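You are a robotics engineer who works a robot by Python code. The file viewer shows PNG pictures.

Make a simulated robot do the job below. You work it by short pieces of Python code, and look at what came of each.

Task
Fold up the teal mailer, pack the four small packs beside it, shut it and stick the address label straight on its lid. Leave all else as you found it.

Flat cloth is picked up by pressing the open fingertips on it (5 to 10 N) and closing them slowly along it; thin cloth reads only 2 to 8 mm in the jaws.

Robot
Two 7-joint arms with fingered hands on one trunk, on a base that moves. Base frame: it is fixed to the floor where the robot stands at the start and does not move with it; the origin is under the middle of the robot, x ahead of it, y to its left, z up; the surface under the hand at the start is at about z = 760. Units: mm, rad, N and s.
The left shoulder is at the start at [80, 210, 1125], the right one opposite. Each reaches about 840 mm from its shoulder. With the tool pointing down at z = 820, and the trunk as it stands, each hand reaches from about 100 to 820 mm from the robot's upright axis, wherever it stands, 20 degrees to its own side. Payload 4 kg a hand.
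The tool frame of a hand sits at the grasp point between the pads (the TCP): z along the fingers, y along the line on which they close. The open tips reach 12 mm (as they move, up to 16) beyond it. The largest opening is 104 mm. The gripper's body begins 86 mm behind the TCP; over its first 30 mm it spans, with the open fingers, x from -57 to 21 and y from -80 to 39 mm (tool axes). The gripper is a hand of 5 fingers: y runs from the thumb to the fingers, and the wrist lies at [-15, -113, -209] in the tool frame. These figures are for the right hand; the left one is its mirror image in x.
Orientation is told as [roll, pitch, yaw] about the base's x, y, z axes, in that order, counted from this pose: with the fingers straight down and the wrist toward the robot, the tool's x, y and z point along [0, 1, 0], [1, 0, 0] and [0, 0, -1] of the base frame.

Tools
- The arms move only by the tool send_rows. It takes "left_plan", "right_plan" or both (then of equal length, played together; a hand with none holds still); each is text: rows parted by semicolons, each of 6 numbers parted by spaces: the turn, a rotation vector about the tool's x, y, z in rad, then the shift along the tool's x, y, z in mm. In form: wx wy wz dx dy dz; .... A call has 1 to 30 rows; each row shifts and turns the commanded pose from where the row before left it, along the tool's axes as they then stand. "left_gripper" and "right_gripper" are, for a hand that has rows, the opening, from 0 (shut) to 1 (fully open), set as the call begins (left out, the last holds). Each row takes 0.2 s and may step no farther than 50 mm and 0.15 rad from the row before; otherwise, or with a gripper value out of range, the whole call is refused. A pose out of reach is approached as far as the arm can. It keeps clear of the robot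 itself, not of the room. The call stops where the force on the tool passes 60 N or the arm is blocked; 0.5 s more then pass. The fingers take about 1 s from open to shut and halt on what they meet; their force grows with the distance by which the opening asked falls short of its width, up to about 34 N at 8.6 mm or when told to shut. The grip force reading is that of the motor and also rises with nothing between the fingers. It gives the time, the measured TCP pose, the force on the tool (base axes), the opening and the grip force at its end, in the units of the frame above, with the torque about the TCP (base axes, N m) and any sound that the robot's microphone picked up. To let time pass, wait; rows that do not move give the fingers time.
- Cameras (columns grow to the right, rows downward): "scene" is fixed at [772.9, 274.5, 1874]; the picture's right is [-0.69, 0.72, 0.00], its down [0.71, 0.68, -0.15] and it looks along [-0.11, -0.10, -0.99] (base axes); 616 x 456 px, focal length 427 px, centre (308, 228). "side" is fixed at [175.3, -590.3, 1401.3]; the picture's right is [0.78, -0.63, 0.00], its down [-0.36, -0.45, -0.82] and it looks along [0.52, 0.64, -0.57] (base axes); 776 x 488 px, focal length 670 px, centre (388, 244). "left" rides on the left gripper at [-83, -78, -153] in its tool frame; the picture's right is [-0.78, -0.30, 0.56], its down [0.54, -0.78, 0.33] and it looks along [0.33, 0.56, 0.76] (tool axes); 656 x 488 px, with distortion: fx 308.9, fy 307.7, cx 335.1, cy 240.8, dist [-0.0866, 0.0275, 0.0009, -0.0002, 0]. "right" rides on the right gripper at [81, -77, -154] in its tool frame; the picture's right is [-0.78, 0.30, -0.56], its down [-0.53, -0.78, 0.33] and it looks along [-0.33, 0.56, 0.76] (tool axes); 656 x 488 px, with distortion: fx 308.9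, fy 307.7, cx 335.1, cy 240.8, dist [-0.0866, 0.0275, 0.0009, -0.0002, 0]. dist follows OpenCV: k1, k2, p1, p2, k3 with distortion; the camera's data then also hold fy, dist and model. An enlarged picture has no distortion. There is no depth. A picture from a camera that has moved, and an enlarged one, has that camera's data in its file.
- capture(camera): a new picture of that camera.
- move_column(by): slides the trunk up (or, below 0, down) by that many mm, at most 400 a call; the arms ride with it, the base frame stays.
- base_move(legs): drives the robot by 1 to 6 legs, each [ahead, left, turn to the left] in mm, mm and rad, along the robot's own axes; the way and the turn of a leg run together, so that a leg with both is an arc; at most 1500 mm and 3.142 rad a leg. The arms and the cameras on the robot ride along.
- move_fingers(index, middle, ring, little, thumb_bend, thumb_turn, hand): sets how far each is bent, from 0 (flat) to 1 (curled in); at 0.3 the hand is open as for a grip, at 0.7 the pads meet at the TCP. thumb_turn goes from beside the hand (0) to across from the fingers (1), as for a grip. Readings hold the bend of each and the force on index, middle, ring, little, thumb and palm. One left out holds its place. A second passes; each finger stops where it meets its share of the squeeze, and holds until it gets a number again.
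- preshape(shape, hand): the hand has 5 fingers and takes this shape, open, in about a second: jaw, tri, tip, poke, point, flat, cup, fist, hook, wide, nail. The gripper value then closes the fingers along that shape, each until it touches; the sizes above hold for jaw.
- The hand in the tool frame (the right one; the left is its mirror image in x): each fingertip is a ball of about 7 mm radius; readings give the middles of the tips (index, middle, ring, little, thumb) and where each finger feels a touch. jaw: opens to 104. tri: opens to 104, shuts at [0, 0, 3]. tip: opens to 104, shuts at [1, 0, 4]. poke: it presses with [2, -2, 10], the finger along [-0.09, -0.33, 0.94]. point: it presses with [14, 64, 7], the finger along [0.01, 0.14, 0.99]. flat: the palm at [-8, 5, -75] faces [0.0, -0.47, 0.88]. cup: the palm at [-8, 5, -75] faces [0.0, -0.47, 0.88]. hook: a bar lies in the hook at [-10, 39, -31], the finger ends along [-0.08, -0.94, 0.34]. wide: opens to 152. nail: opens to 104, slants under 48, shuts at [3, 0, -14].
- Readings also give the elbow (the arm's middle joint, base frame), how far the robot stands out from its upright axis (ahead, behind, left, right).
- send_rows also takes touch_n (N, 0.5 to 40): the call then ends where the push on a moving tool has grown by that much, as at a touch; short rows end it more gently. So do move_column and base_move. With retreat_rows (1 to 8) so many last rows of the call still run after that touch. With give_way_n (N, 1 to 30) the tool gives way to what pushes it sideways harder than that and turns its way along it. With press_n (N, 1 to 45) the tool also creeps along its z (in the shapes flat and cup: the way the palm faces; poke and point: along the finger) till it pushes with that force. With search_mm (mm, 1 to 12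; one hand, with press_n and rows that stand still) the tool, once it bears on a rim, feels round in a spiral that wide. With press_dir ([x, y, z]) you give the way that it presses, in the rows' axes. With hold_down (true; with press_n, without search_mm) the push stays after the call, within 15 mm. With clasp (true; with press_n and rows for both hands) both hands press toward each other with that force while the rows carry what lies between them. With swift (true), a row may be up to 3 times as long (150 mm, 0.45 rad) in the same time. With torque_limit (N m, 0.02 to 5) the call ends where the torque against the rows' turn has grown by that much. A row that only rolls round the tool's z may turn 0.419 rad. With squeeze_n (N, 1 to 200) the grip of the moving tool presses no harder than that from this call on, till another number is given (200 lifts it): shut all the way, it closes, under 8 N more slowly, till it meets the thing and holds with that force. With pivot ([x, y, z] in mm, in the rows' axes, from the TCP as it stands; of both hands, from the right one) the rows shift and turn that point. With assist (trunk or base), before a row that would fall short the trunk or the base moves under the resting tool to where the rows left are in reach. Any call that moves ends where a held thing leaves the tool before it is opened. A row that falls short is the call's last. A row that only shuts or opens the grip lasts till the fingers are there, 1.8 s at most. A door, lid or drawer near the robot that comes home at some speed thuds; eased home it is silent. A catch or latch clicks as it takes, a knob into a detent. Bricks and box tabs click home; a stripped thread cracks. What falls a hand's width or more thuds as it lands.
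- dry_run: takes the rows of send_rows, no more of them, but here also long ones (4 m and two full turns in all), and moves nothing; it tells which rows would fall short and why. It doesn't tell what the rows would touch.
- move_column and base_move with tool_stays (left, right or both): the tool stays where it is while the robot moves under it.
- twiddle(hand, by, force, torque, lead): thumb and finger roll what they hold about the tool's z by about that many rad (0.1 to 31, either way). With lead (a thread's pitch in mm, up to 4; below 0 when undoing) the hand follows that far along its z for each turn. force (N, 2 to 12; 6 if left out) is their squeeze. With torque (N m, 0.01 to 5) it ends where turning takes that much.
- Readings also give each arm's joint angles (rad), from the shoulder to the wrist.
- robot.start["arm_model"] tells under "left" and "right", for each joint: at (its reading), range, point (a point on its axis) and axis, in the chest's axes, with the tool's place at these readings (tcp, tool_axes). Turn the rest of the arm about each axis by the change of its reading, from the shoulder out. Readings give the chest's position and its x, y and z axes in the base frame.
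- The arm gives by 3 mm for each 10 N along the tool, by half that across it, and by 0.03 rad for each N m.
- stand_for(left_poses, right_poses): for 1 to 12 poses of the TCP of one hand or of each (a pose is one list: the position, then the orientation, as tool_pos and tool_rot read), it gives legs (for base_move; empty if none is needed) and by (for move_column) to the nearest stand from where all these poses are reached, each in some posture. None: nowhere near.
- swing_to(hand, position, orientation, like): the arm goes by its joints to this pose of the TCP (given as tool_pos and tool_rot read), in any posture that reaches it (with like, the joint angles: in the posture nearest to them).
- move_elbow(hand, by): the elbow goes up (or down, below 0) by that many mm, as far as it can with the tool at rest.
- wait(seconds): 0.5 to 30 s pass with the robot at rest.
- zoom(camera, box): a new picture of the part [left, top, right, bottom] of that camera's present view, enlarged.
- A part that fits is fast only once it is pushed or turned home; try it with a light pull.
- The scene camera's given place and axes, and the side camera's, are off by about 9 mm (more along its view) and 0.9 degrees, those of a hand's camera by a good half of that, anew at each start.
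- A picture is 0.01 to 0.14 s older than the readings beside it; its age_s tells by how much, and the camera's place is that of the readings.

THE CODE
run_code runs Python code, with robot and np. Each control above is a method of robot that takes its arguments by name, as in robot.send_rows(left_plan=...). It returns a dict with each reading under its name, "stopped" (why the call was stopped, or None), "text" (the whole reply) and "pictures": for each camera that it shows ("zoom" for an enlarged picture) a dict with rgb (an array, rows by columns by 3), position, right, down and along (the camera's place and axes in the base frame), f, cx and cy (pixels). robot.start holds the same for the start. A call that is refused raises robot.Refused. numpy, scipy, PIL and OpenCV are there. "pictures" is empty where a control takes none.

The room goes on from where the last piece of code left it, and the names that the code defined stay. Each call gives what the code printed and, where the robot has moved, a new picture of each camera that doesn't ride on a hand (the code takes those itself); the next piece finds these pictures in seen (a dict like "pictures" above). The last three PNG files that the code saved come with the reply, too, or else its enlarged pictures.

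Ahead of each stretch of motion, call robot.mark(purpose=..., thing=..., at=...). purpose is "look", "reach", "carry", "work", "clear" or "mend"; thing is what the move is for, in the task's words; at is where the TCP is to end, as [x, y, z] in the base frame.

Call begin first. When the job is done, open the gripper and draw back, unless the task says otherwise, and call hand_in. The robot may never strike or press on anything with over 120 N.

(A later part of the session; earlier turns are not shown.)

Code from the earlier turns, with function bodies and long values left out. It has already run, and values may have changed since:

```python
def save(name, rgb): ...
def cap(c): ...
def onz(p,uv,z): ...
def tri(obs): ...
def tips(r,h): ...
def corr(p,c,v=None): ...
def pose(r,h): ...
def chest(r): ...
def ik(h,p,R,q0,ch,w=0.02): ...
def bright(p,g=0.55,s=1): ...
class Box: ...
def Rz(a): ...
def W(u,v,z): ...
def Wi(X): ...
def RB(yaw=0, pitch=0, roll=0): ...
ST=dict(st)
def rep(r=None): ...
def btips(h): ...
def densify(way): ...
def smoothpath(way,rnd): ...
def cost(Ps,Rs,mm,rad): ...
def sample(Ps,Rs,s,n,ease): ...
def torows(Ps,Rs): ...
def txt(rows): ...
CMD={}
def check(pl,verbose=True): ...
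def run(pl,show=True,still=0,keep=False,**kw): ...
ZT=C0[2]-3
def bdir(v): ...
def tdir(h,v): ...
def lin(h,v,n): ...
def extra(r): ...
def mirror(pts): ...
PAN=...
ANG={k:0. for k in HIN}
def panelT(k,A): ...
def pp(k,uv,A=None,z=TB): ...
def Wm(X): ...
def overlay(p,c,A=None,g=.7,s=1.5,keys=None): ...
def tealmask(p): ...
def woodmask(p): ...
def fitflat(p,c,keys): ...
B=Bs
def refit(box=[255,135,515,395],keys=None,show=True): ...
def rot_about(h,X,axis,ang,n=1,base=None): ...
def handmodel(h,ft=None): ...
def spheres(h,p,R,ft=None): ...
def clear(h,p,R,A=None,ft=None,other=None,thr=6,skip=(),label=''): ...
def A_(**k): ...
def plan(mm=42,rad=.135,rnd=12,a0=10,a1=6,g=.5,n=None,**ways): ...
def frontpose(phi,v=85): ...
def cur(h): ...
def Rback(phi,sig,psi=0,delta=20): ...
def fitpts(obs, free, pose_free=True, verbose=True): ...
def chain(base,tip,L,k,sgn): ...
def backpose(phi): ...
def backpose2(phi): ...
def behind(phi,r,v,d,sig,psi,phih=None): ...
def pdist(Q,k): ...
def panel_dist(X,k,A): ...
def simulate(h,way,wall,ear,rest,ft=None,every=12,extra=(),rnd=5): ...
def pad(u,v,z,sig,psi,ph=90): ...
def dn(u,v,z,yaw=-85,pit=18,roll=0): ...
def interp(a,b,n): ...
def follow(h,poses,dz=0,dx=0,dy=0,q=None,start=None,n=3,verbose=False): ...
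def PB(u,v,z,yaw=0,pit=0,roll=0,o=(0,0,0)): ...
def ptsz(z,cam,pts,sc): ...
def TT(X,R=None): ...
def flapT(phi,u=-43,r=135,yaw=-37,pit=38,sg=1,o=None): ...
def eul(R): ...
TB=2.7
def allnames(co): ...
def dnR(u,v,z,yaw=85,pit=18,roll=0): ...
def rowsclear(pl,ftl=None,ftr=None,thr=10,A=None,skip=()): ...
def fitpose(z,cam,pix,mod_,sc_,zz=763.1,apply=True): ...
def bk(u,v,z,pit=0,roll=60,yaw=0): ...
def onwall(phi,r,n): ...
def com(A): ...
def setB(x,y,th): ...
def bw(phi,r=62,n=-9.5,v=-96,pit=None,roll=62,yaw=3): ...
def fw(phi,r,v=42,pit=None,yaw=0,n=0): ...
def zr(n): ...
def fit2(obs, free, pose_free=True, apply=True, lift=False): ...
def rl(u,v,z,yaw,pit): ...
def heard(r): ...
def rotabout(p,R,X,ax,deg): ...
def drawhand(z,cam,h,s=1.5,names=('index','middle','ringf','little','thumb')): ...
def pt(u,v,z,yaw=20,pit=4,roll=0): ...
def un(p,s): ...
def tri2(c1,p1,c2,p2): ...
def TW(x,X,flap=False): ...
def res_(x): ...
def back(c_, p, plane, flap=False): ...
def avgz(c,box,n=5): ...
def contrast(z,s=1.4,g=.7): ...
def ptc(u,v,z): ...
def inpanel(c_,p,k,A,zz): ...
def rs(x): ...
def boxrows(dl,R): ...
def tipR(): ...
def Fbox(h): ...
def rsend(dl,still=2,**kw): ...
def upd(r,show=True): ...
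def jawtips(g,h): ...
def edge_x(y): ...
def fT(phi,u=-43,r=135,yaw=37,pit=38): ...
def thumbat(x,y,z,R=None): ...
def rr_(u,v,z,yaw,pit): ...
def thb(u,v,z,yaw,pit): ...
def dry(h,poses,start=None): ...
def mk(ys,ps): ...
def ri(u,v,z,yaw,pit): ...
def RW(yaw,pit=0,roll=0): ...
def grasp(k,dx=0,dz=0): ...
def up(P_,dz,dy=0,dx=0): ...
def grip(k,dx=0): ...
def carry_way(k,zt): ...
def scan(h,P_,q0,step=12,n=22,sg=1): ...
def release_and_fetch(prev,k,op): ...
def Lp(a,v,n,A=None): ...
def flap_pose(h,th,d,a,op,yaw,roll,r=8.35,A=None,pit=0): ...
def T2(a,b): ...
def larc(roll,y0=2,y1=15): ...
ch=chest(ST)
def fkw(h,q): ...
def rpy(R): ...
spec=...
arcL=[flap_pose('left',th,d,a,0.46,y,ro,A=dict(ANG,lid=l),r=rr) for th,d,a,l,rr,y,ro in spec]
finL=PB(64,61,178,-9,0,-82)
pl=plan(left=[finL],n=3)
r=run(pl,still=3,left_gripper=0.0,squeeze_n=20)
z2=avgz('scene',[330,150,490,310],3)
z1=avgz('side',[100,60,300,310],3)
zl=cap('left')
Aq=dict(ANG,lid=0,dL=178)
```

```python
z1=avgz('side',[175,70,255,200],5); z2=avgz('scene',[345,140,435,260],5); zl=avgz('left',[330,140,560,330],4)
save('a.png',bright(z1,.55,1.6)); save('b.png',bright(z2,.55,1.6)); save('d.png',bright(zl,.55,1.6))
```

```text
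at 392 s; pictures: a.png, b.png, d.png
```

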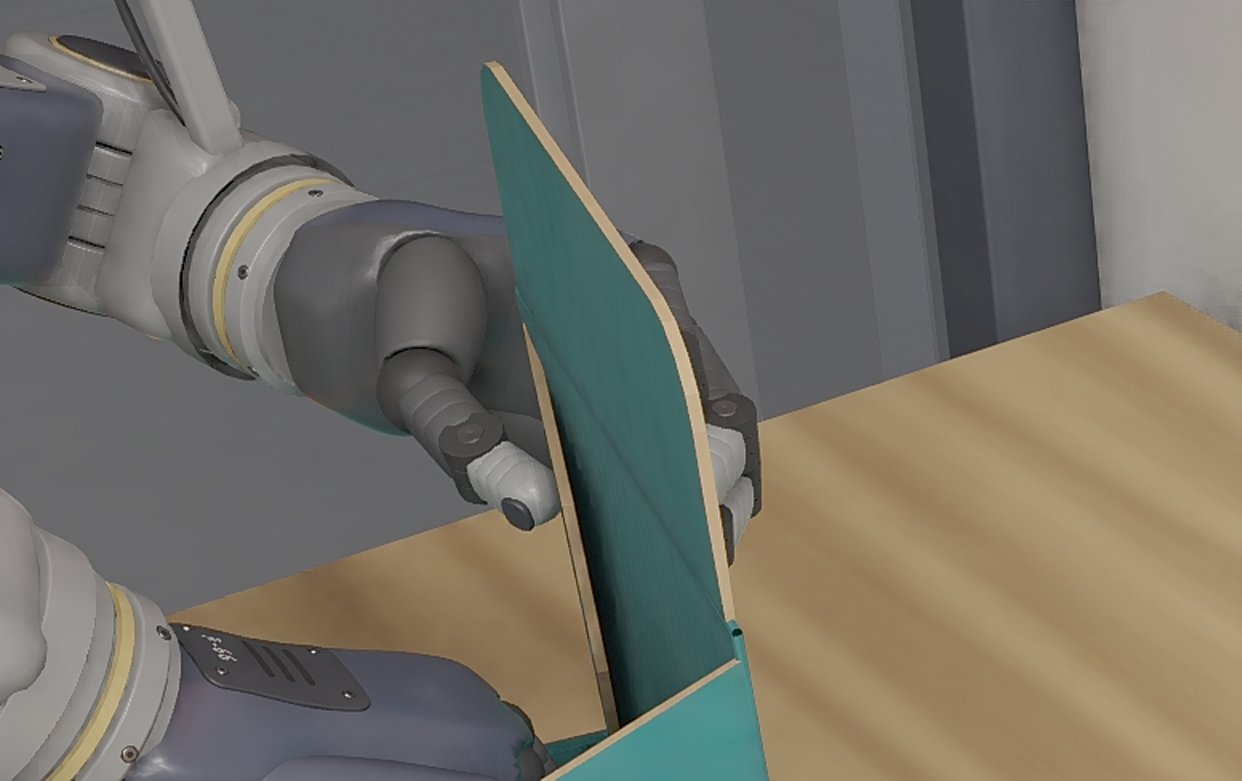

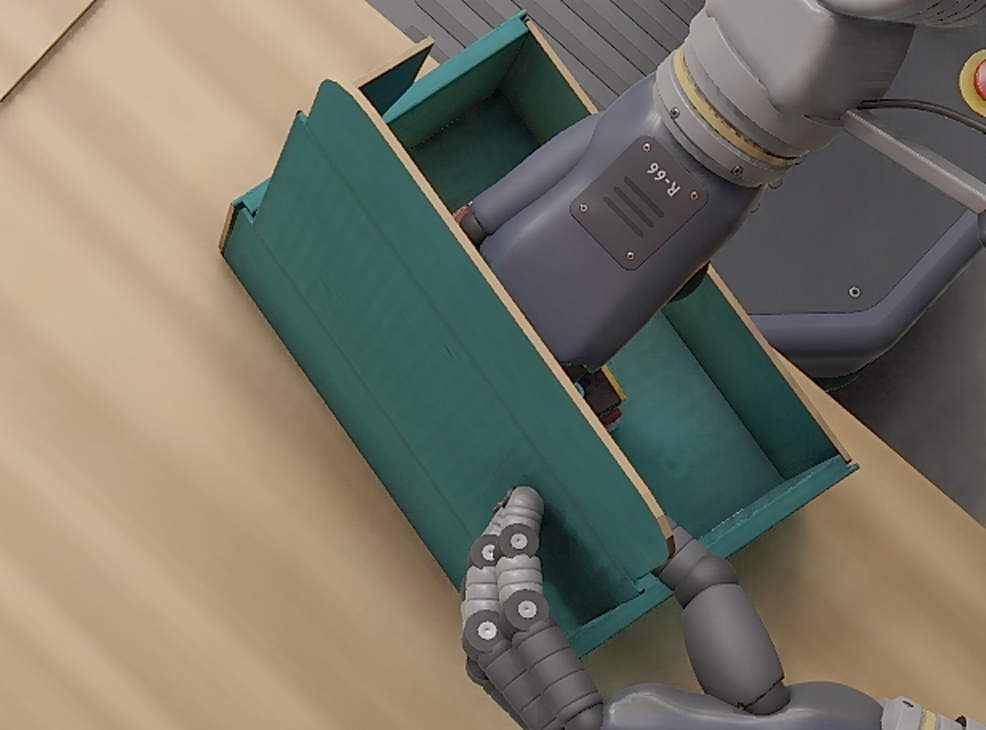

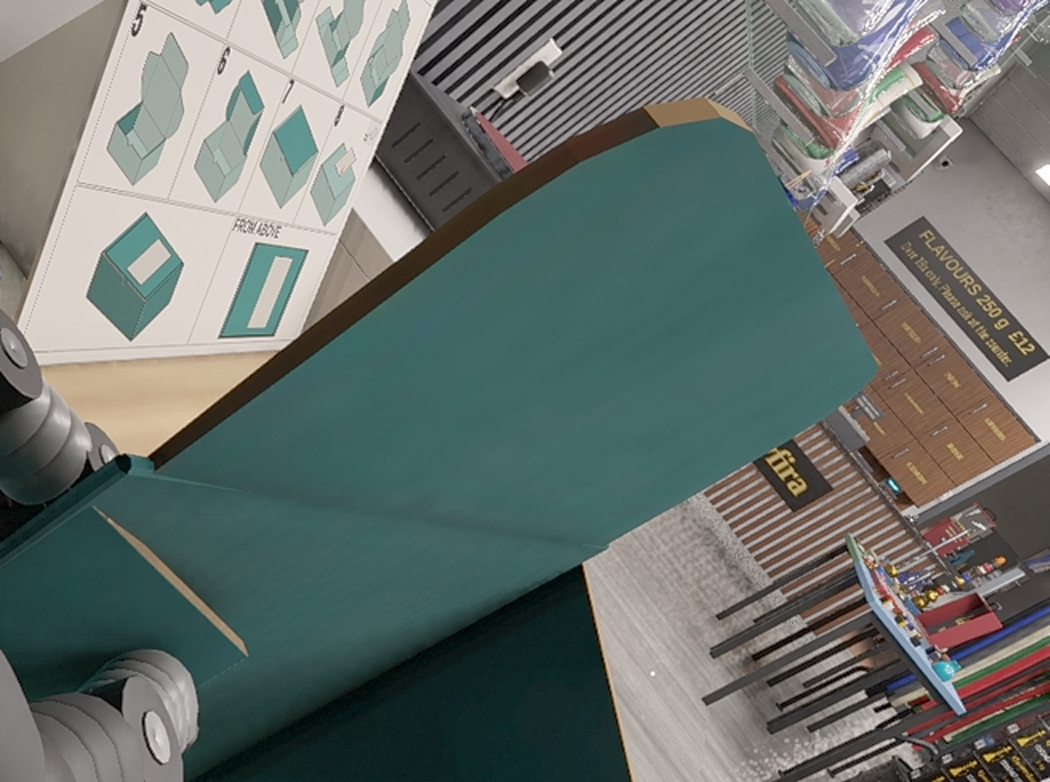

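```python
c1=corr(z1,'side'); c2=corr(z2,'scene')
def edge_uz(obs):
    A_=[];b_=[]
    for c,px in obs:
        p0=Wi(np.array(c['position'])); p1=Wi(onz(c,un(px,1.6),ZT+100)); d=(p1-p0)[[0,2]]; n=np.array([-d[1],d[0]])/np.linalg.norm(d); A_.append(n); b_.append(n@p0[[0,2]])
    x=np.linalg.lstsq(np.array(A_),np.array(b_),rcond=None)[0]; return x.round(1),(np.array(A_)@x-b_).round(1)
print('tuck top',edge_uz([(c1,(540,133)),(c1,(610,232)),(c2,(450,232)),(c2,(560,376))]))
print('lid corner R',Wi(tri([(c1,un((737,632),1.6)),(c2,un((302,114),1.6))])[0]).round(1))
print('lid corner L',Wi(tri([(c1,un((518,290),1.6)),(c2,un((641,590),1.6))])[0]).round(1))
for nm,px,z in [('front top R',(530,22),75.8),('front top L',(848,459),75.8),('front mid',(740,310),75.8),('lid hinge R',(254,218),75.8),('lid hinge L',(568,635),75.8),('spine L inner',(838,456),78),('spine L inner2',(710,547),78),('spine L outer',(858,466),78),('spine R inner',(526,33),78),('flap R',(430,41),184)]:
    print(nm,Wi(onz(c2,un(px,1.6),ZT+z)).round(1))
```

```text
tuck top (array([ 65. , 284.2]), array([ 0. , -0. , -0.8,  0.8]))
lid corner R [  65.2 -101.5  216.6]
lid corner L [ 65.5 102.1 216.4]
front top R [ -72.2 -108.6   75.8]
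front top L [-71.1 110.1  75.8]
front mid [-71.6  36.9  75.8]
lid hinge R [  68.4 -104.3   75.8]
lid hinge L [ 62.7 104.9  75.8]
spine L inner [-67.7 106.9  78. ]
spine L inner2 [ -3.9 107.9  78. ]
spine L outer [-71.9 114.6  78. ]
spine R inner [ -67.4 -105.4   78. ]
flap R [   1.5 -104.1  184. ]
at 392 s; pictures: none, as the robot has not moved
```

```python
PAN['tuck']=[(286,-97),(336,-97),(349,-92),(354,-79),(354,79),(349,92),(336,97),(286,97)]
ANG.update(back=92.5,lid=-1.3,dR=88.5,dL=172,tuck=-1.5)
def lidframe(A):
    C=Lp(140,0,0,A); ea=(C-Lp(0,0,0,A))/140; en=Lp(140,0,1,A)-C; return C,ea,en
def tuck_pose(th,d,v,pit,op,r=8.6,A=None,yaw=0,ft=None):
    C,ea,en=lidframe(A or ANG); t=np.radians(th); ev_=Rz(B.th)@np.array([0,1,0.])
    X=C+d*(np.cos(t)*ea+np.sin(t)*en)+r*(np.sin(t)*ea-np.cos(t)*en)+v*ev_
    R=RB(yaw,pit,0); o=(jawtips(op,'right') if ft is None else np.array(ft))[4]+[0,-1,-2.5]
    return (X-R@o,R)
opT=0.44
preT=tuck_pose(0,54,56,0,opT,r=24)
wayT=[PB(-8,2,130,6,6,0),PB(-6,6,240,4,3,0),PB(10,20,305,2,0,0),PB(100,48,312,0,0,0),PB(124,55,298,0,0,0),preT]
arcT=[tuck_pose(th,d,v,pit,opT,r=rr,A=dict(ANG,lid=l)) for th,d,v,pit,rr,l in ((0,55,56,0,14,0),(15,56,56,0,10,2),(30,55,56,0,8.6,2),(45,53,50,0,8.6,2),(60,51,40,-2,8.6,1),(75,48,28,-5,8.6,0),(90,45,15,-10,8.6,0),(102,44,6,-15,8.6,0))]
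close_=[tuck_pose(113,d,0,pit,opT,A=dict(ANG,lid=l)) for l,d,pit in ((0,44,-24),(15,44,-10),(30,42,0),(45,40,10),(60,38,22),(70,34,26))]
o,q=follow('right',wayT+arcT+close_,verbose=True)
CMD['right']=PB(0,5,100,8,7,0)
pl=plan(right=wayT,rnd=25); rowsclear(pl,ftr=jawtips(opT,'right'),thr=12); CMD.clear()
```

```text
(0, 260, 6, np.float64(0.67)) [-1.1   0.3   0.17  1.43 -0.7  -1.34  1.06] [ 137.   26. 1020.] [ 313.  260. 1087.]
(0, 267, 6, np.float64(0.36)) [-1.1   0.5   0.2   1.59 -0.69 -1.65  0.84] [ 162.   75. 1040.] [ 326.  267. 1203.]
(0, 280, 6, np.float64(0.23)) [-1.1   0.73  0.27  1.53 -0.74 -1.77  0.71] [ 188.  128. 1076.] [ 356.  280. 1275.]
(0, 292, 6, np.float64(0.42)) [-0.96  0.94  0.34  1.17 -0.77 -1.59  0.69] [ 236.  154. 1122.] [ 450.  292. 1282.]
(0, 294, 6, np.float64(0.51)) [-0.93  0.98  0.38  1.06 -0.78 -1.5   0.7 ] [ 245.  156. 1130.] [ 475.  294. 1268.]
(0, 296, 6, np.float64(0.56)) [-0.95  0.93  0.41  1.05 -0.79 -1.44  0.73] [ 236.  152. 1120.] [ 471.  296. 1240.]
(0, 299, 6, np.float64(0.54)) [-0.99  0.91  0.43  1.09 -0.81 -1.47  0.73] [ 225.  154. 1115.] [ 457.  299. 1241.]
(0, 304, 6, np.float64(0.5)) [-1.06  0.88  0.45  1.17 -0.83 -1.51  0.74] [ 207.  156. 1107.] [ 432.  304. 1241.]
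(0, 307, 6, np.float64(0.49)) [-1.11  0.85  0.47  1.21 -0.84 -1.51  0.76] [ 195.  155. 1101.] [ 417.  307. 1235.]
(0, 306, 6, np.float64(0.5)) [-1.14  0.81  0.5   1.25 -0.85 -1.51  0.76] [ 184.  151. 1092.] [ 406.  304. 1226.]
(0, 300, 6, np.float64(0.49)) [-1.16  0.78  0.54  1.28 -0.83 -1.51  0.73] [ 178.  148. 1088.] [ 406.  293. 1218.]
(0, 289, 6, np.float64(0.49)) [-1.16  0.77  0.59  1.3  -0.8  -1.52  0.7 ] [ 176.  145. 1085.] [ 414.  279. 1210.]
(0, 274, 6, np.float64(0.47)) [-1.14  0.77  0.65  1.29 -0.76 -1.54  0.64] [ 179.  145. 1086.] [ 429.  263. 1203.]
(0, 258, 6, np.float64(0.45)) [-1.12  0.79  0.72  1.26 -0.73 -1.55  0.58] [ 185.  149. 1091.] [ 447.  250. 1197.]
(0, 245, 6, np.float64(0.41)) [-1.05  0.86  0.8   1.16 -0.71 -1.6   0.51] [ 203.  158. 1106.] [ 482.  236. 1189.]
(0, 254, 6, np.float64(0.52)) [-1.28  0.66  0.77  1.38 -0.76 -1.49  0.67] [ 143.  129. 1066.] [ 397.  254. 1168.]
(0, 267, 1, np.float64(0.45)) [-1.41  0.48  0.69  1.45 -0.81 -1.42  0.89] [ 115.   87. 1039.] [ 336.  267. 1134.]
(0, 279, 1, np.float64(0.41)) [-1.46  0.34  0.53  1.43 -0.91 -1.37  1.17] [ 107.   44. 1023.] [ 284.  279. 1088.]
(0, 289, 1, np.float64(0.41)) [-1.45  0.25  0.33  1.3  -1.1  -1.36  1.48] [ 108.   17. 1017.] [ 236.  289. 1027.]
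(0, 292, 1, np.float64(0.47)) [-1.4   0.24  0.21  1.2  -1.16 -1.37  1.62] [ 113.   13. 1016.] [222. 292. 996.]
0 r [  0.   5. 100.] hands 37 (index-thumb_tip) {'middle/lid': 10, 'ringf/lid': 8}
1 r [ -3.   4. 113.] hands 35 (index-thumb_tip) {'ringf/lid': 11}
2 r [ -6.   3. 141.] hands 33 (index-thumb_tip) {}
3 r [ -7.   4. 180.] hands 38 (index-thumb_tip) {}
4 r [ -6.   6. 219.] hands 52 (index_tip-thumb_tip) {'ringf/tuck': 12}
5 r [ -1.  10. 257.] hands 75 (index_tip-thumb_tip) {'middle/tuck': 10, 'ringf/tuck': 10}
6 r [ 12.  19. 291.] hands 98 (index_tip-index_tip) {'middle/tuck': 10}
7 r [ 45.  31. 307.] hands 103 (index_tip-index) {}
8 r [ 81.  42. 309.] hands 102 (index_tip-index) {}
9 r [106.  50. 301.] hands 95 (thumb_tip-index) {'thumb_tip/tuck': 8}
10 r [116.  54. 288.] hands 80 (thumb_tip-index) {'thumb/tuck': 10, 'thumb_tip/tuck': 10}
11 r [119.  55. 277.] hands 69 (thumb_tip-index) {'thumb/tuck': 9}
12 r [120.  56. 270.] hands 62 (thumb_tip-index) {'thumb/tuck': 6}
at 392 s; pictures: none, as the robot has not moved
```

```python
def armsph(h,q,ft=None):
    p_,R_,pts=fkw(h,q); X,rr,N=spheres(h,p_,R_,ft); X=list(X); rr=list(rr); N=list(N)
    for t in np.linspace(0,1,6): X.append(pts[3]+(pts[5]-pts[3])*t); rr.append(58 if t==0 else 46); N.append('elbow' if t==0 else 'fore')
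    for t in (.5,.75): X.append(pts[1]+(pts[3]-pts[1])*t); rr.append(52); N.append('upper')
    return np.array(X),np.array(rr),N
def armclear(pl,ftl=None,ftr=None,every=1):
    global ch; ch=chest(ST)
    q={h:np.array(ST[h+'_joint angles']) for h in ('left','right')}; n=len(next(iter(pl.values()))[0]); out=[]
    for i in range(n):
        for h in pl: q[h]=ik(h,pl[h][0][i],pl[h][1][i],q[h],ch)[0]
        a,ra,Na=armsph('left',q['left'],ftl); b,rb,Nb=armsph('right',q['right'],ftr)
        D=np.linalg.norm(a[:,None]-b[None],axis=2)-ra[:,None]-rb[None]; j,k=np.unravel_index(D.argmin(),D.shape); out.append('%d:%d %s-%s'%(i,D[j,k],Na[j],Nb[k]))
    print(' | '.join(out[::every]))
wayT=[PB(-18,-22,135,14,4,2),PB(-16,-24,235,14,2,2),PB(2,-14,304,10,0,0),PB(95,34,316,2,0,0),PB(125,54,300,0,0,0),preT]
CMD['right']=PB(-4,-6,98,10,7,0)
pl=plan(right=wayT,rnd=25); rowsclear(pl,ftr=jawtips(opT,'right'),thr=12); armclear(pl); CMD['right']=preT
armclear(plan(right=arcT,mm=13,rnd=5)); CMD.clear()
```

```text
0 r [-4. -6. 98.] hands 48 (index-thumb_tip) {'ringf/lid': 12}
1 r [ -8. -11. 111.] hands 49 (index-thumb_tip) {}
2 r [-15. -19. 141.] hands 53 (index-thumb_tip) {}
3 r [-17. -23. 182.] hands 62 (index-thumb_tip) {}
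4 r [-15. -23. 223.] hands 77 (index_tip-thumb_tip) {}
5 r [ -8. -20. 263.] hands 96 (index_tip-thumb_tip) {}
6 r [ 10. -10. 298.] hands 113 (index_tip-index_tip) {}
7 r [ 45.   8. 309.] hands 111 (index_tip-index) {}
8 r [ 81.  27. 312.] hands 109 (index_tip-index) {}
9 r [108.  43. 304.] hands 99 (thumb_tip-index) {'thumb_tip/tuck': 12}
10 r [118.  52. 289.] hands 82 (thumb_tip-index) {'thumb_tip/tuck': 12}
11 r [120.  55. 278.] hands 70 (thumb_tip-index) {'thumb/tuck': 10}
12 r [120.  56. 270.] hands 62 (thumb_tip-index) {'thumb/tuck': 6}
0:8 fore-cam | 1:7 fore-cam | 2:-2 elbow-cam | 3:5 elbow-cam | 4:30 elbow-cam | 5:64 elbow-cam | 6:101 upper-fore | 7:98 upper-fore | 8:97 upper-fore | 9:97 elbow-fore | 10:82 index-thumb_tip | 11:70 index-thumb_tip | 12:63 index-thumb_tip
0:63 index-thumb_tip | 1:63 index-thumb_tip | 2:62 index-index_tip | 3:61 index-index_tip | 4:59 index-index_tip | 5:54 index-index_tip | 6:47 index-index_tip | 7:41 index-index_tip | 8:35 index_tip-index_tip | 9:30 index_tip-index_tip | 10:30 index_tip-index_tip | 11:30 index_tip-index | 12:30 index_tip-index
at 392 s; pictures: none, as the robot has not moved
```

```python
wayT=[PB(-16,-8,130,24,2,9),PB(-18,-12,230,25,0,10),PB(2,-6,304,14,0,4),PB(95,36,316,2,0,0),PB(125,54,300,0,0,0),preT]
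CMD['right']=PB(-3,0,92,14,5,4)
pl=plan(right=wayT,rnd=25); rowsclear(pl,ftr=jawtips(opT,'right'),thr=12); armclear(pl); CMD.clear()
```

```text
0 r [-3.  0. 92.] hands 45 (index-thumb_tip) {'middle/lid': 11, 'ringf/lid': 7}
1 r [ -6.  -2. 100.] hands 44 (index-thumb_tip) {'ringf/lid': 8}
2 r [-12.  -6. 121.] hands 41 (index-thumb_tip) {'ringf/lid': 11}
3 r [-16.  -9. 159.] hands 44 (index-thumb_tip) {}
4 r [-17. -11. 198.] hands 54 (index-thumb_tip) {}
5 r [-14. -11. 236.] hands 73 (index_tip-thumb_tip) {'ringf/tuck': 10}
6 r [ -5.  -8. 274.] hands 96 (index_tip-thumb_tip) {'ringf/tuck': 10}
7 r [ 18.   1. 302.] hands 111 (index_tip-index_tip) {'ringf_tip/tuck': 12}
8 r [ 52.  17. 310.] hands 109 (index_tip-index) {}
9 r [ 87.  33. 312.] hands 107 (index_tip-index) {}
10 r [110.  46. 302.] hands 96 (thumb_tip-index) {'thumb_tip/tuck': 11}
11 r [118.  52. 288.] hands 80 (thumb_tip-index) {'thumb/tuck': 12, 'thumb_tip/tuck': 12}
12 r [120.  55. 277.] hands 69 (thumb_tip-index) {'thumb/tuck': 10}
13 r [120.  56. 270.] hands 62 (thumb_tip-index) {'thumb/tuck': 6}
0:18 fore-cam | 1:16 elbow-cam | 2:11 elbow-cam | 3:17 elbow-cam | 4:34 elbow-cam | 5:58 elbow-cam | 6:83 upper-cam | 7:110 upper-fore | 8:104 upper-fore | 9:101 upper-fore | 10:96 index-thumb_tip | 11:81 index-thumb_tip | 12:70 index-thumb_tip | 13:63 index-thumb_tip
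at 392 s; pictures: none, as the robot has not moved
```

```python
robot.mark(purpose='reach',thing="front tuck of the mailer's lid",at=[float(x) for x in preT[0]])
pl=plan(right=[PB(-5,2,102,15,5,4)],a0=14,a1=25); r=run(pl,show=False); heard(r); print(r['stopped'],Wi(ST['right_tool_pos']).round(1),eul(pose(ST,'right')[1]),ST['left_gripper_width'],ST['left_finger forces'])
wayT[0]=PB(-17,-8,135,24,2,9); wayT[1]=PB(-21,-12,230,25,0,10)
pl=plan(right=wayT,rnd=25,a0=20); t_=robot.dry_run(right_plan=txt(torows(*pl['right'])))['text']; print(t_[:80])
if t_.startswith('every row') and not r['stopped']:
    r=run(pl,right_gripper=opT); heard(r); print(Wi(preT[0]).round(1),btips('left'))
    z1=avgz('side',[130,40,290,260],3); zl=cap('left'); zr_=cap('right')
    save('a.png',overlay(z1,'side',g=.6,s=1.6)); save('d.png',overlay(zl,'left',g=.6,s=1.4)); save('c.png',overlay(zr_,'right',g=.6,s=1.4))
```

```text
None [-7.7 -1.3 98.6] [15.  4.  3.] 8.2 [8.7, 4.5, 0.0, 1.3, 14.4, 0.0]
every row is in reach
right fingertips at the last pose, as now bent (base frame
t 396.7 stopped: None
  * left_touch [[-5.1, 4.0, 4.7], [10.7, 3.9, 4.2], [28.5, 3.0, 0.7], [43.3, 1.2, -11.6], [0.6, -5.7, 2.7]]
  * right joints allow a turn about the tool's z of [0.873, -2.269]
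  left tcp [532.7 304.2 939.8] box [ 65.1  62.2 179.3] rpy [-81.9  -0.2 -21. ] F(box) [ 1.5 -0.7  2.6] w 5.2 ff [9.3, 5.5, 1.0, 0.5, 15.9, 0.0] 
      q [-0.01  0.66  1.06  0.68  0.67 -1.84 -0.59] elbow [285.5, 363.1, 1072.0]
  right tcp [ 585.1  287.  1029. ] box [120.   56.3 268.5] rpy [  0.2  -0.2 -12.5] F(box) [ 0.2  0.4 -0.8] w 44.5 ff [0.0, 0.1, 0.0, 0.1, 0.0, 0.0] 
      q [-0.86  0.89  0.2   1.08 -0.65 -1.5   0.8 ] elbow [254.3, 132.2, 1108.9]
[120.1  56.  270.3] [[ 72.6  57.6 184.1]
 [ 73.5  59.9 168.3]
 [ 75.   66.  151.8]
 [ 75.   78.9 138.6]
 [ 53.9  61.6 179.3]]
at 397 s; pictures: scene, side, a.png, d.png, c.png
```

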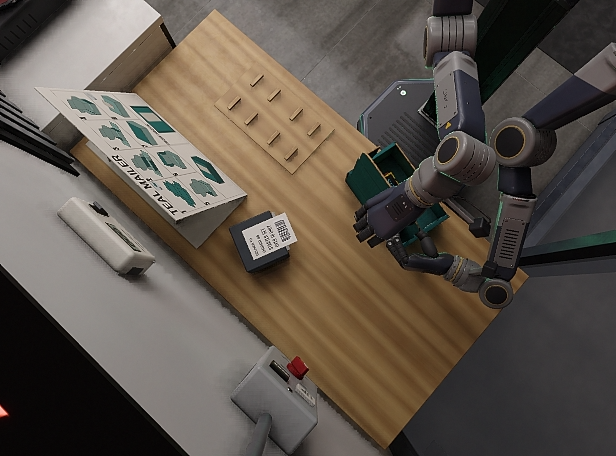

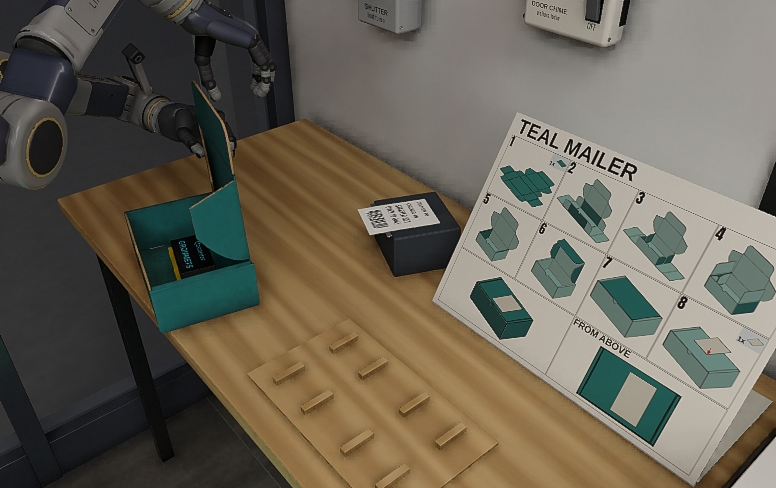

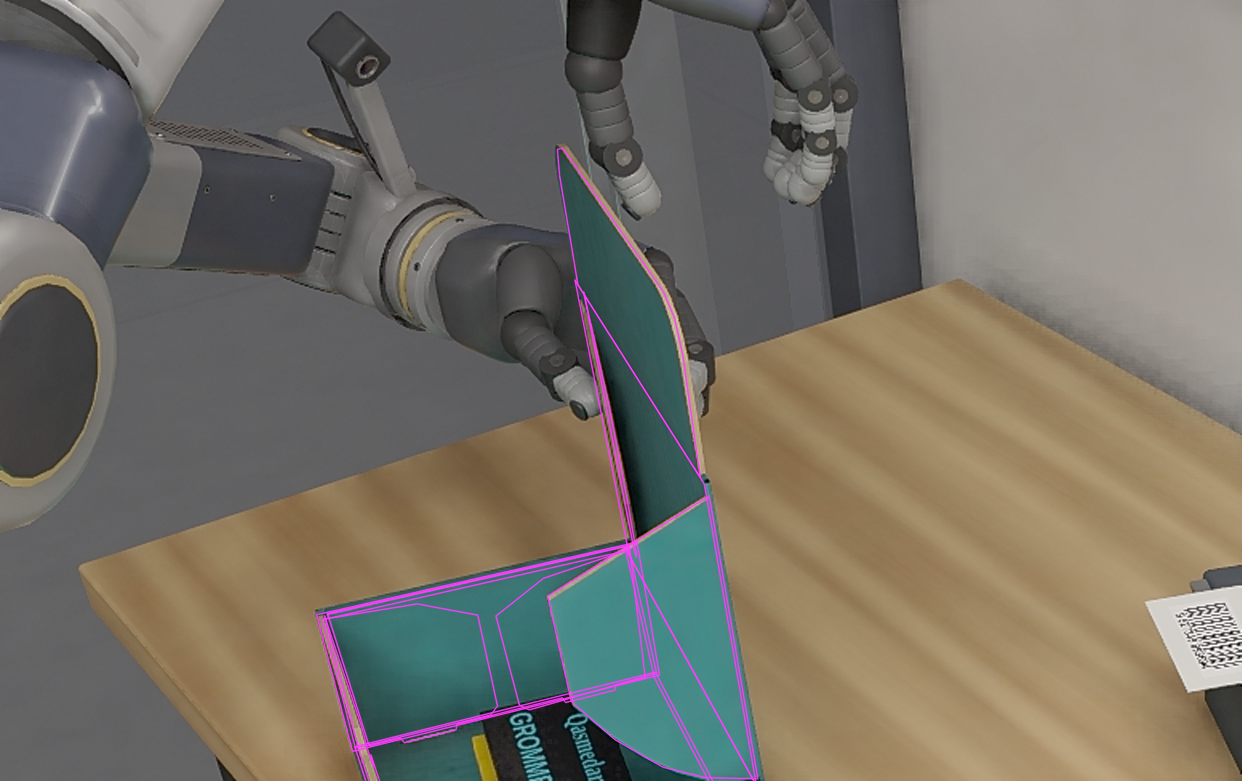

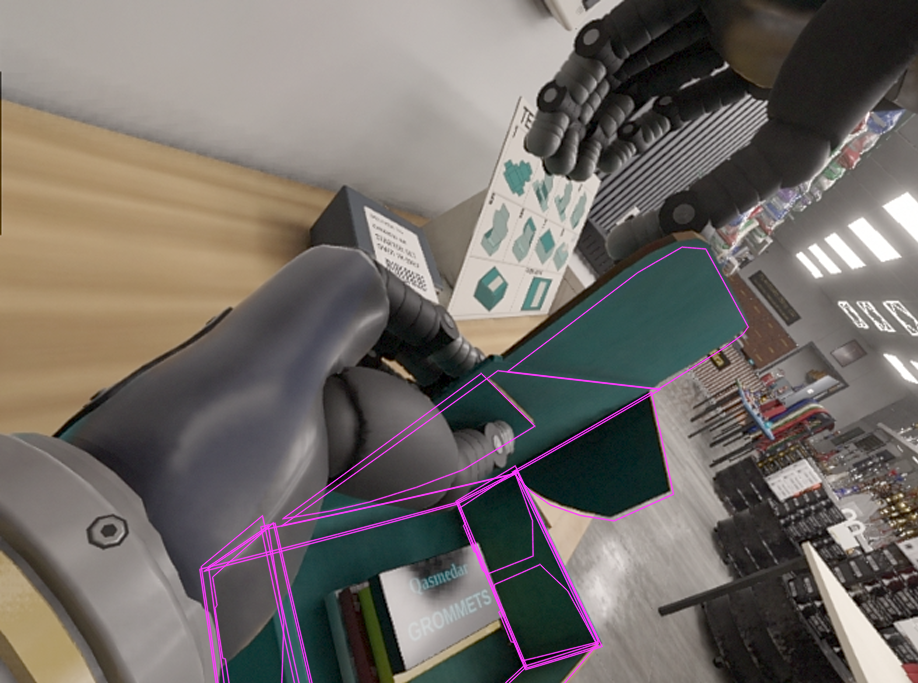

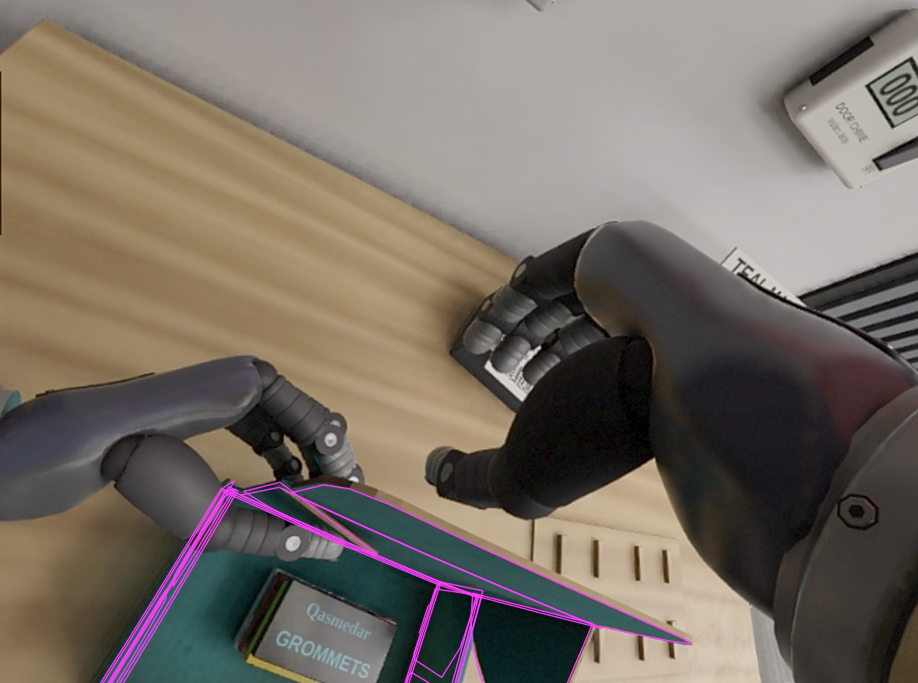

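```python
arcT=[tuck_pose(th,d,v,pit,opT,r=rr,A=dict(ANG,lid=l)) for th,d,v,pit,rr,l in ((0,53,56,0,14,0),(15,54,56,0,10,2),(30,53,56,0,8.6,2),(46,52,52,0,8.6,2))]
pl=plan(right=arcT,mm=12,rnd=5,a0=8,a1=7)
robot.mark(purpose='work',thing="front tuck of the mailer's lid",at=[float(x) for x in arcT[-1][0]])
r=run(pl,still=2,keep=True); heard(r); print(Fbox('right').round(1),Fbox('left').round(1),btips('right')[4])
z1=avgz('side',[100,60,300,340],3); zl=cap('left'); z2=avgz('scene',[320,130,480,290],3); Aq=dict(ANG,lid=2,tuck=48)
save('a.png',overlay(z1,'side',Aq,g=.6,s=1.6)); save('d.png',overlay(zl,'left',Aq,g=.6,s=1.4)); save('b.png',overlay(z2,'scene',Aq,g=.6,s=1.6))
```

```text
t 398.9 stopped: None
  * left_mean force [-6.95, 1.43, 0.97]
  * left_touch [[-4.9, 0.1, 2.5], [12.9, 2.2, 4.2], [29.5, 4.0, 0.1], [43.0, 3.6, -10.2], [0.4, -8.6, 2.9]]
  * right_mean force [5.74, 0.06, 3.06]
  * right_touch [None, None, None, None, [5.5, -33.3, 12.9]]
  * right joints allow a turn about the tool's z of [1.222, -2.793]
  left tcp [529.4 304.8 937.7] box [ 61.8  62.1 177.2] rpy [-81.8  -0.1 -21.3] F(box) [-8.1 -1.3  0.9] w 5.0 ff [3.4, 3.4, 1.7, 3.6, 19.7, 0.0] 
      q [-0.01  0.65  1.06  0.68  0.67 -1.85 -0.6 ] elbow [283.2, 361.9, 1067.0]
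  right tcp [ 521.6  296.7 1016.3] box [ 55.9  52.5 255.8] rpy [ -0.1  -0.1 -12.2] F(box) [6.2 1.3 2.3] w 45.3 ff [0.1, 0.1, 0.1, 0.0, 6.0, 0.0] 
      q [-0.96  0.76  0.18  1.26 -0.66 -1.61  0.86] elbow [215.8, 121.2, 1077.6]
[5.6 1.3 3.1] [-7.1 -0.1  1. ] [ 26.9  53.7 252.6]
at 399 s; pictures: scene, side, a.png, d.png, b.png
```

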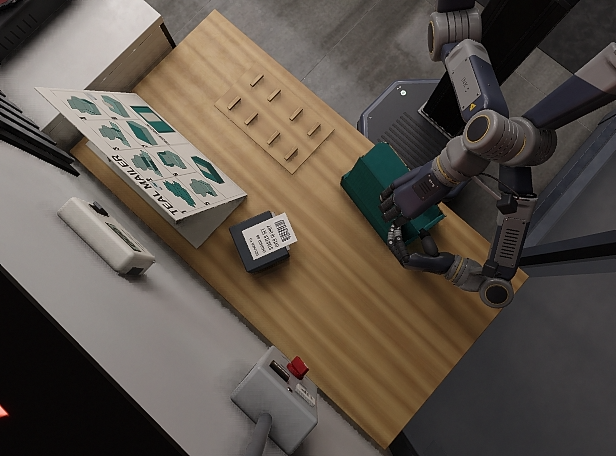

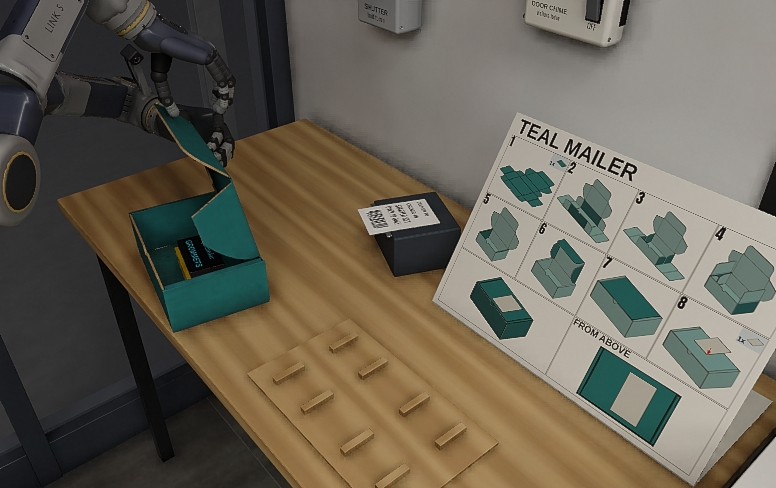

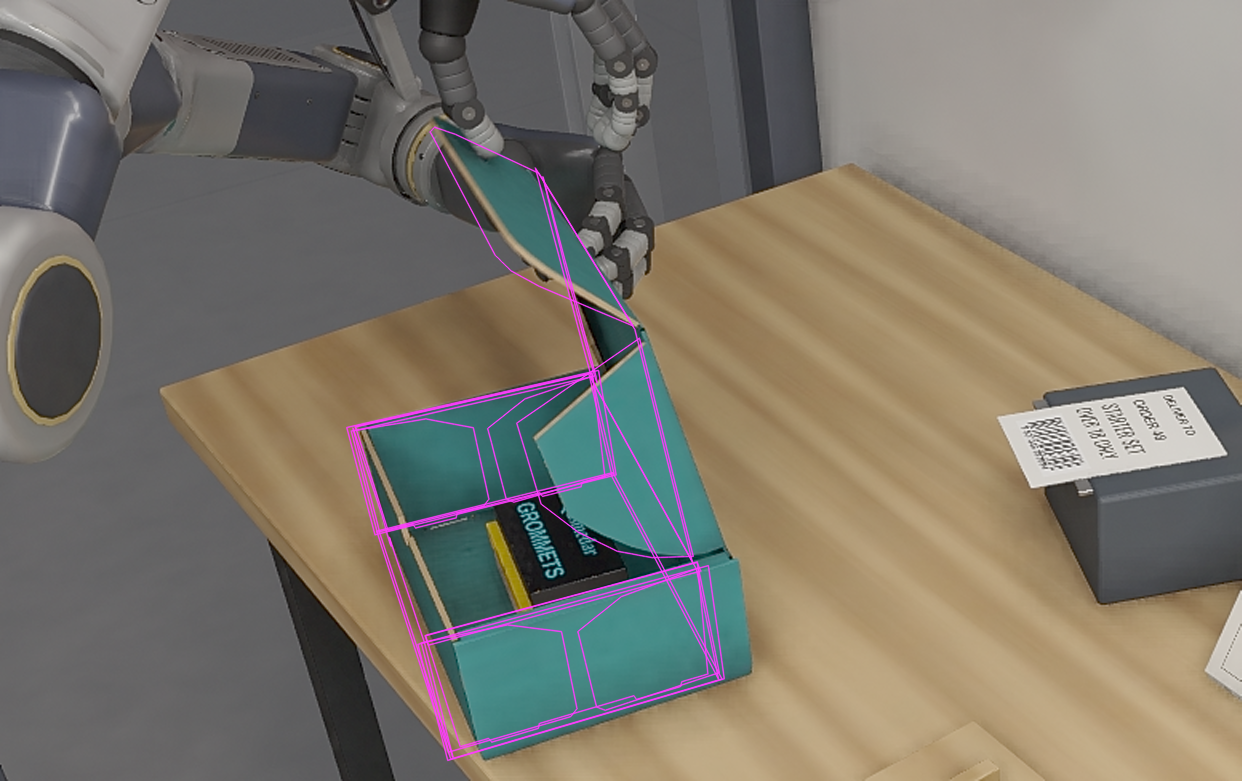

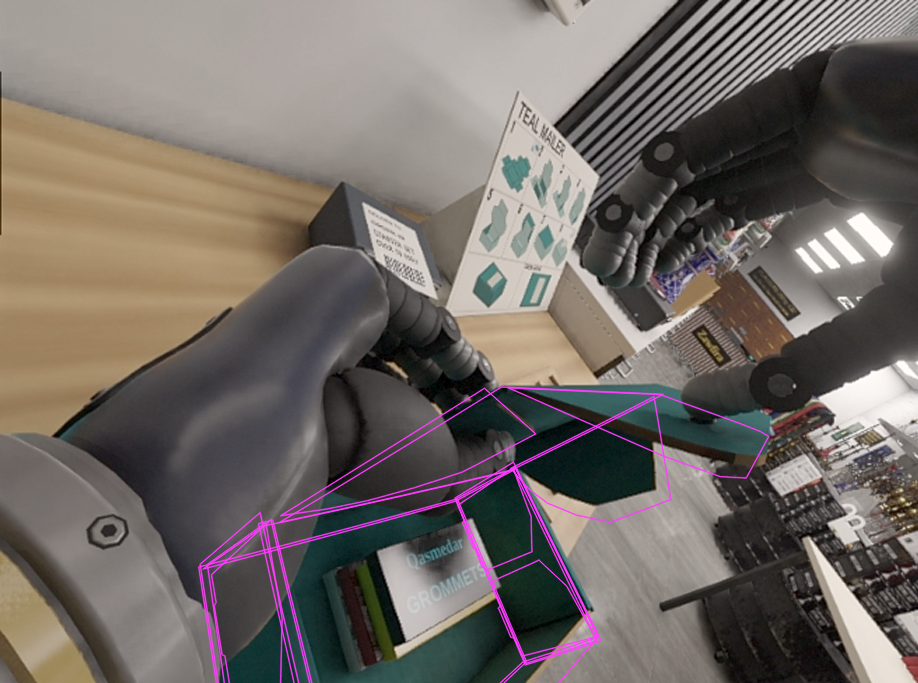

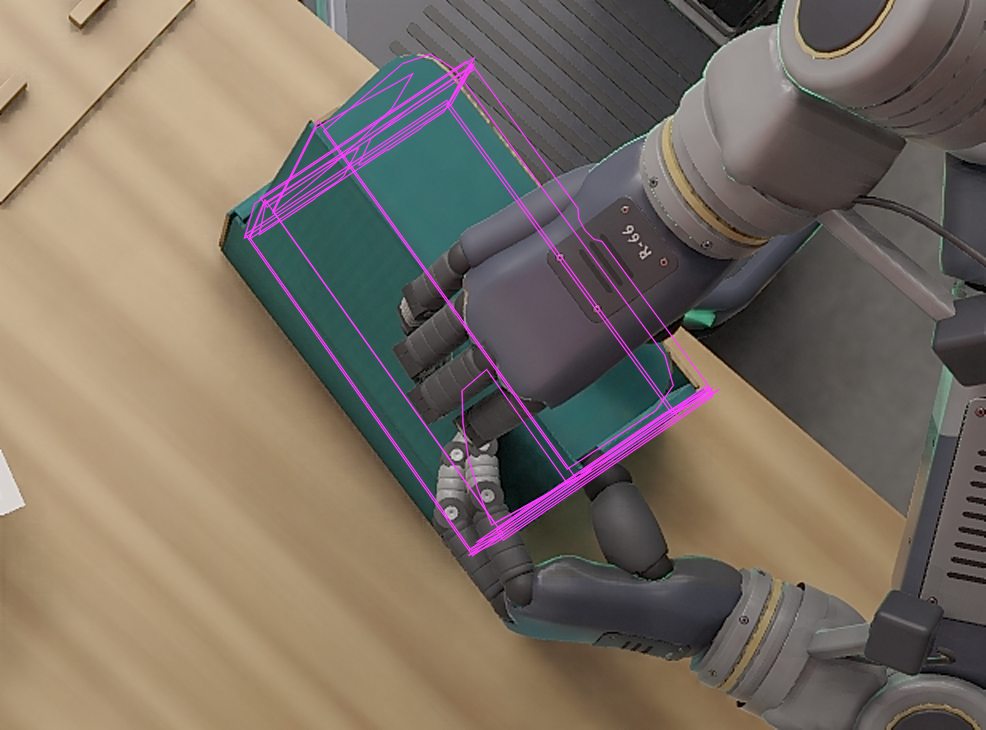

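```python
c1=corr(z1,'side'); c2=corr(z2,'scene'); cl=corr(zl,'left')
obs=[(c1,(484,758),1.6,'oR',(-73,-112.5),0),(c1,(751,672),1.6,'oR',(73,-112.5),0),(c1,(643,331),1.6,'lid',(286,-102.5),TB/2),(c1,(536,438),1.6,'dR',(256,-168),TB/2),
(c1,(455,637),1.6,'front',(-146.3,-110),TB/2),(c1,(364,432),1.6,'front',(-146.3,110),TB/2),(c1,(540,171),1.6,'lid',(286,102.5),0),(c1,(513,248),1.6,'tuck',(354,-79),TB/2),(c1,(436,123),1.6,'tuck',(354,79),TB/2),(c1,(724,551),1.6,'back',(146,-104),TB/2),
(c2,(313,123),1.6,'lid',(286,-102.5),0),(c2,(222,249),1.6,'oR',(73,-112.5),0),(c2,(698,388),1.6,'front',(-146.3,110),TB/2)]
fit2(obs,['back','lid','tuck','dR'])
save('a.png',overlay(z1,'side',g=.6,s=1.6)); save('d.png',overlay(zl,'left',g=.6,s=1.4)); save('b.png',overlay(z2,'scene',g=.6,s=1.6))
C,ea,en=lidframe(ANG); X=tips(ST,'right')[4]; print('thumb in lid frame',((X-C)@ea).round(1),((X-C)@en).round(1),Wi(X).round(1)); print(btips('left')); print(W(-73,-113,0),edge_x(W(-73,-113,0)[1]))
```

```text
pose [466.6 252.4 -10.3] {'back': np.float64(91.2), 'lid': np.float64(8.6), 'tuck': np.float64(37.0), 'dR': np.float64(87.2)} res [2.4 0.8 1.  0.3 1.4 2.2 3.2 2.1 1.1 1.5 3.6 1.1 1.6]
thumb in lid frame 43.2 21.6 [ 17.3  55.4 252.6]
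[[ 55.4  59.3 181.7]
 [ 59.9  61.4 166. ]
 [ 62.5  66.2 149.7]
 [ 64.6  79.4 135.8]
 [ 37.9  62.6 175.5]]
[374.59 154.26 760.45] 374.60064110784884
at 399 s; pictures: a.png, d.png, b.png
```

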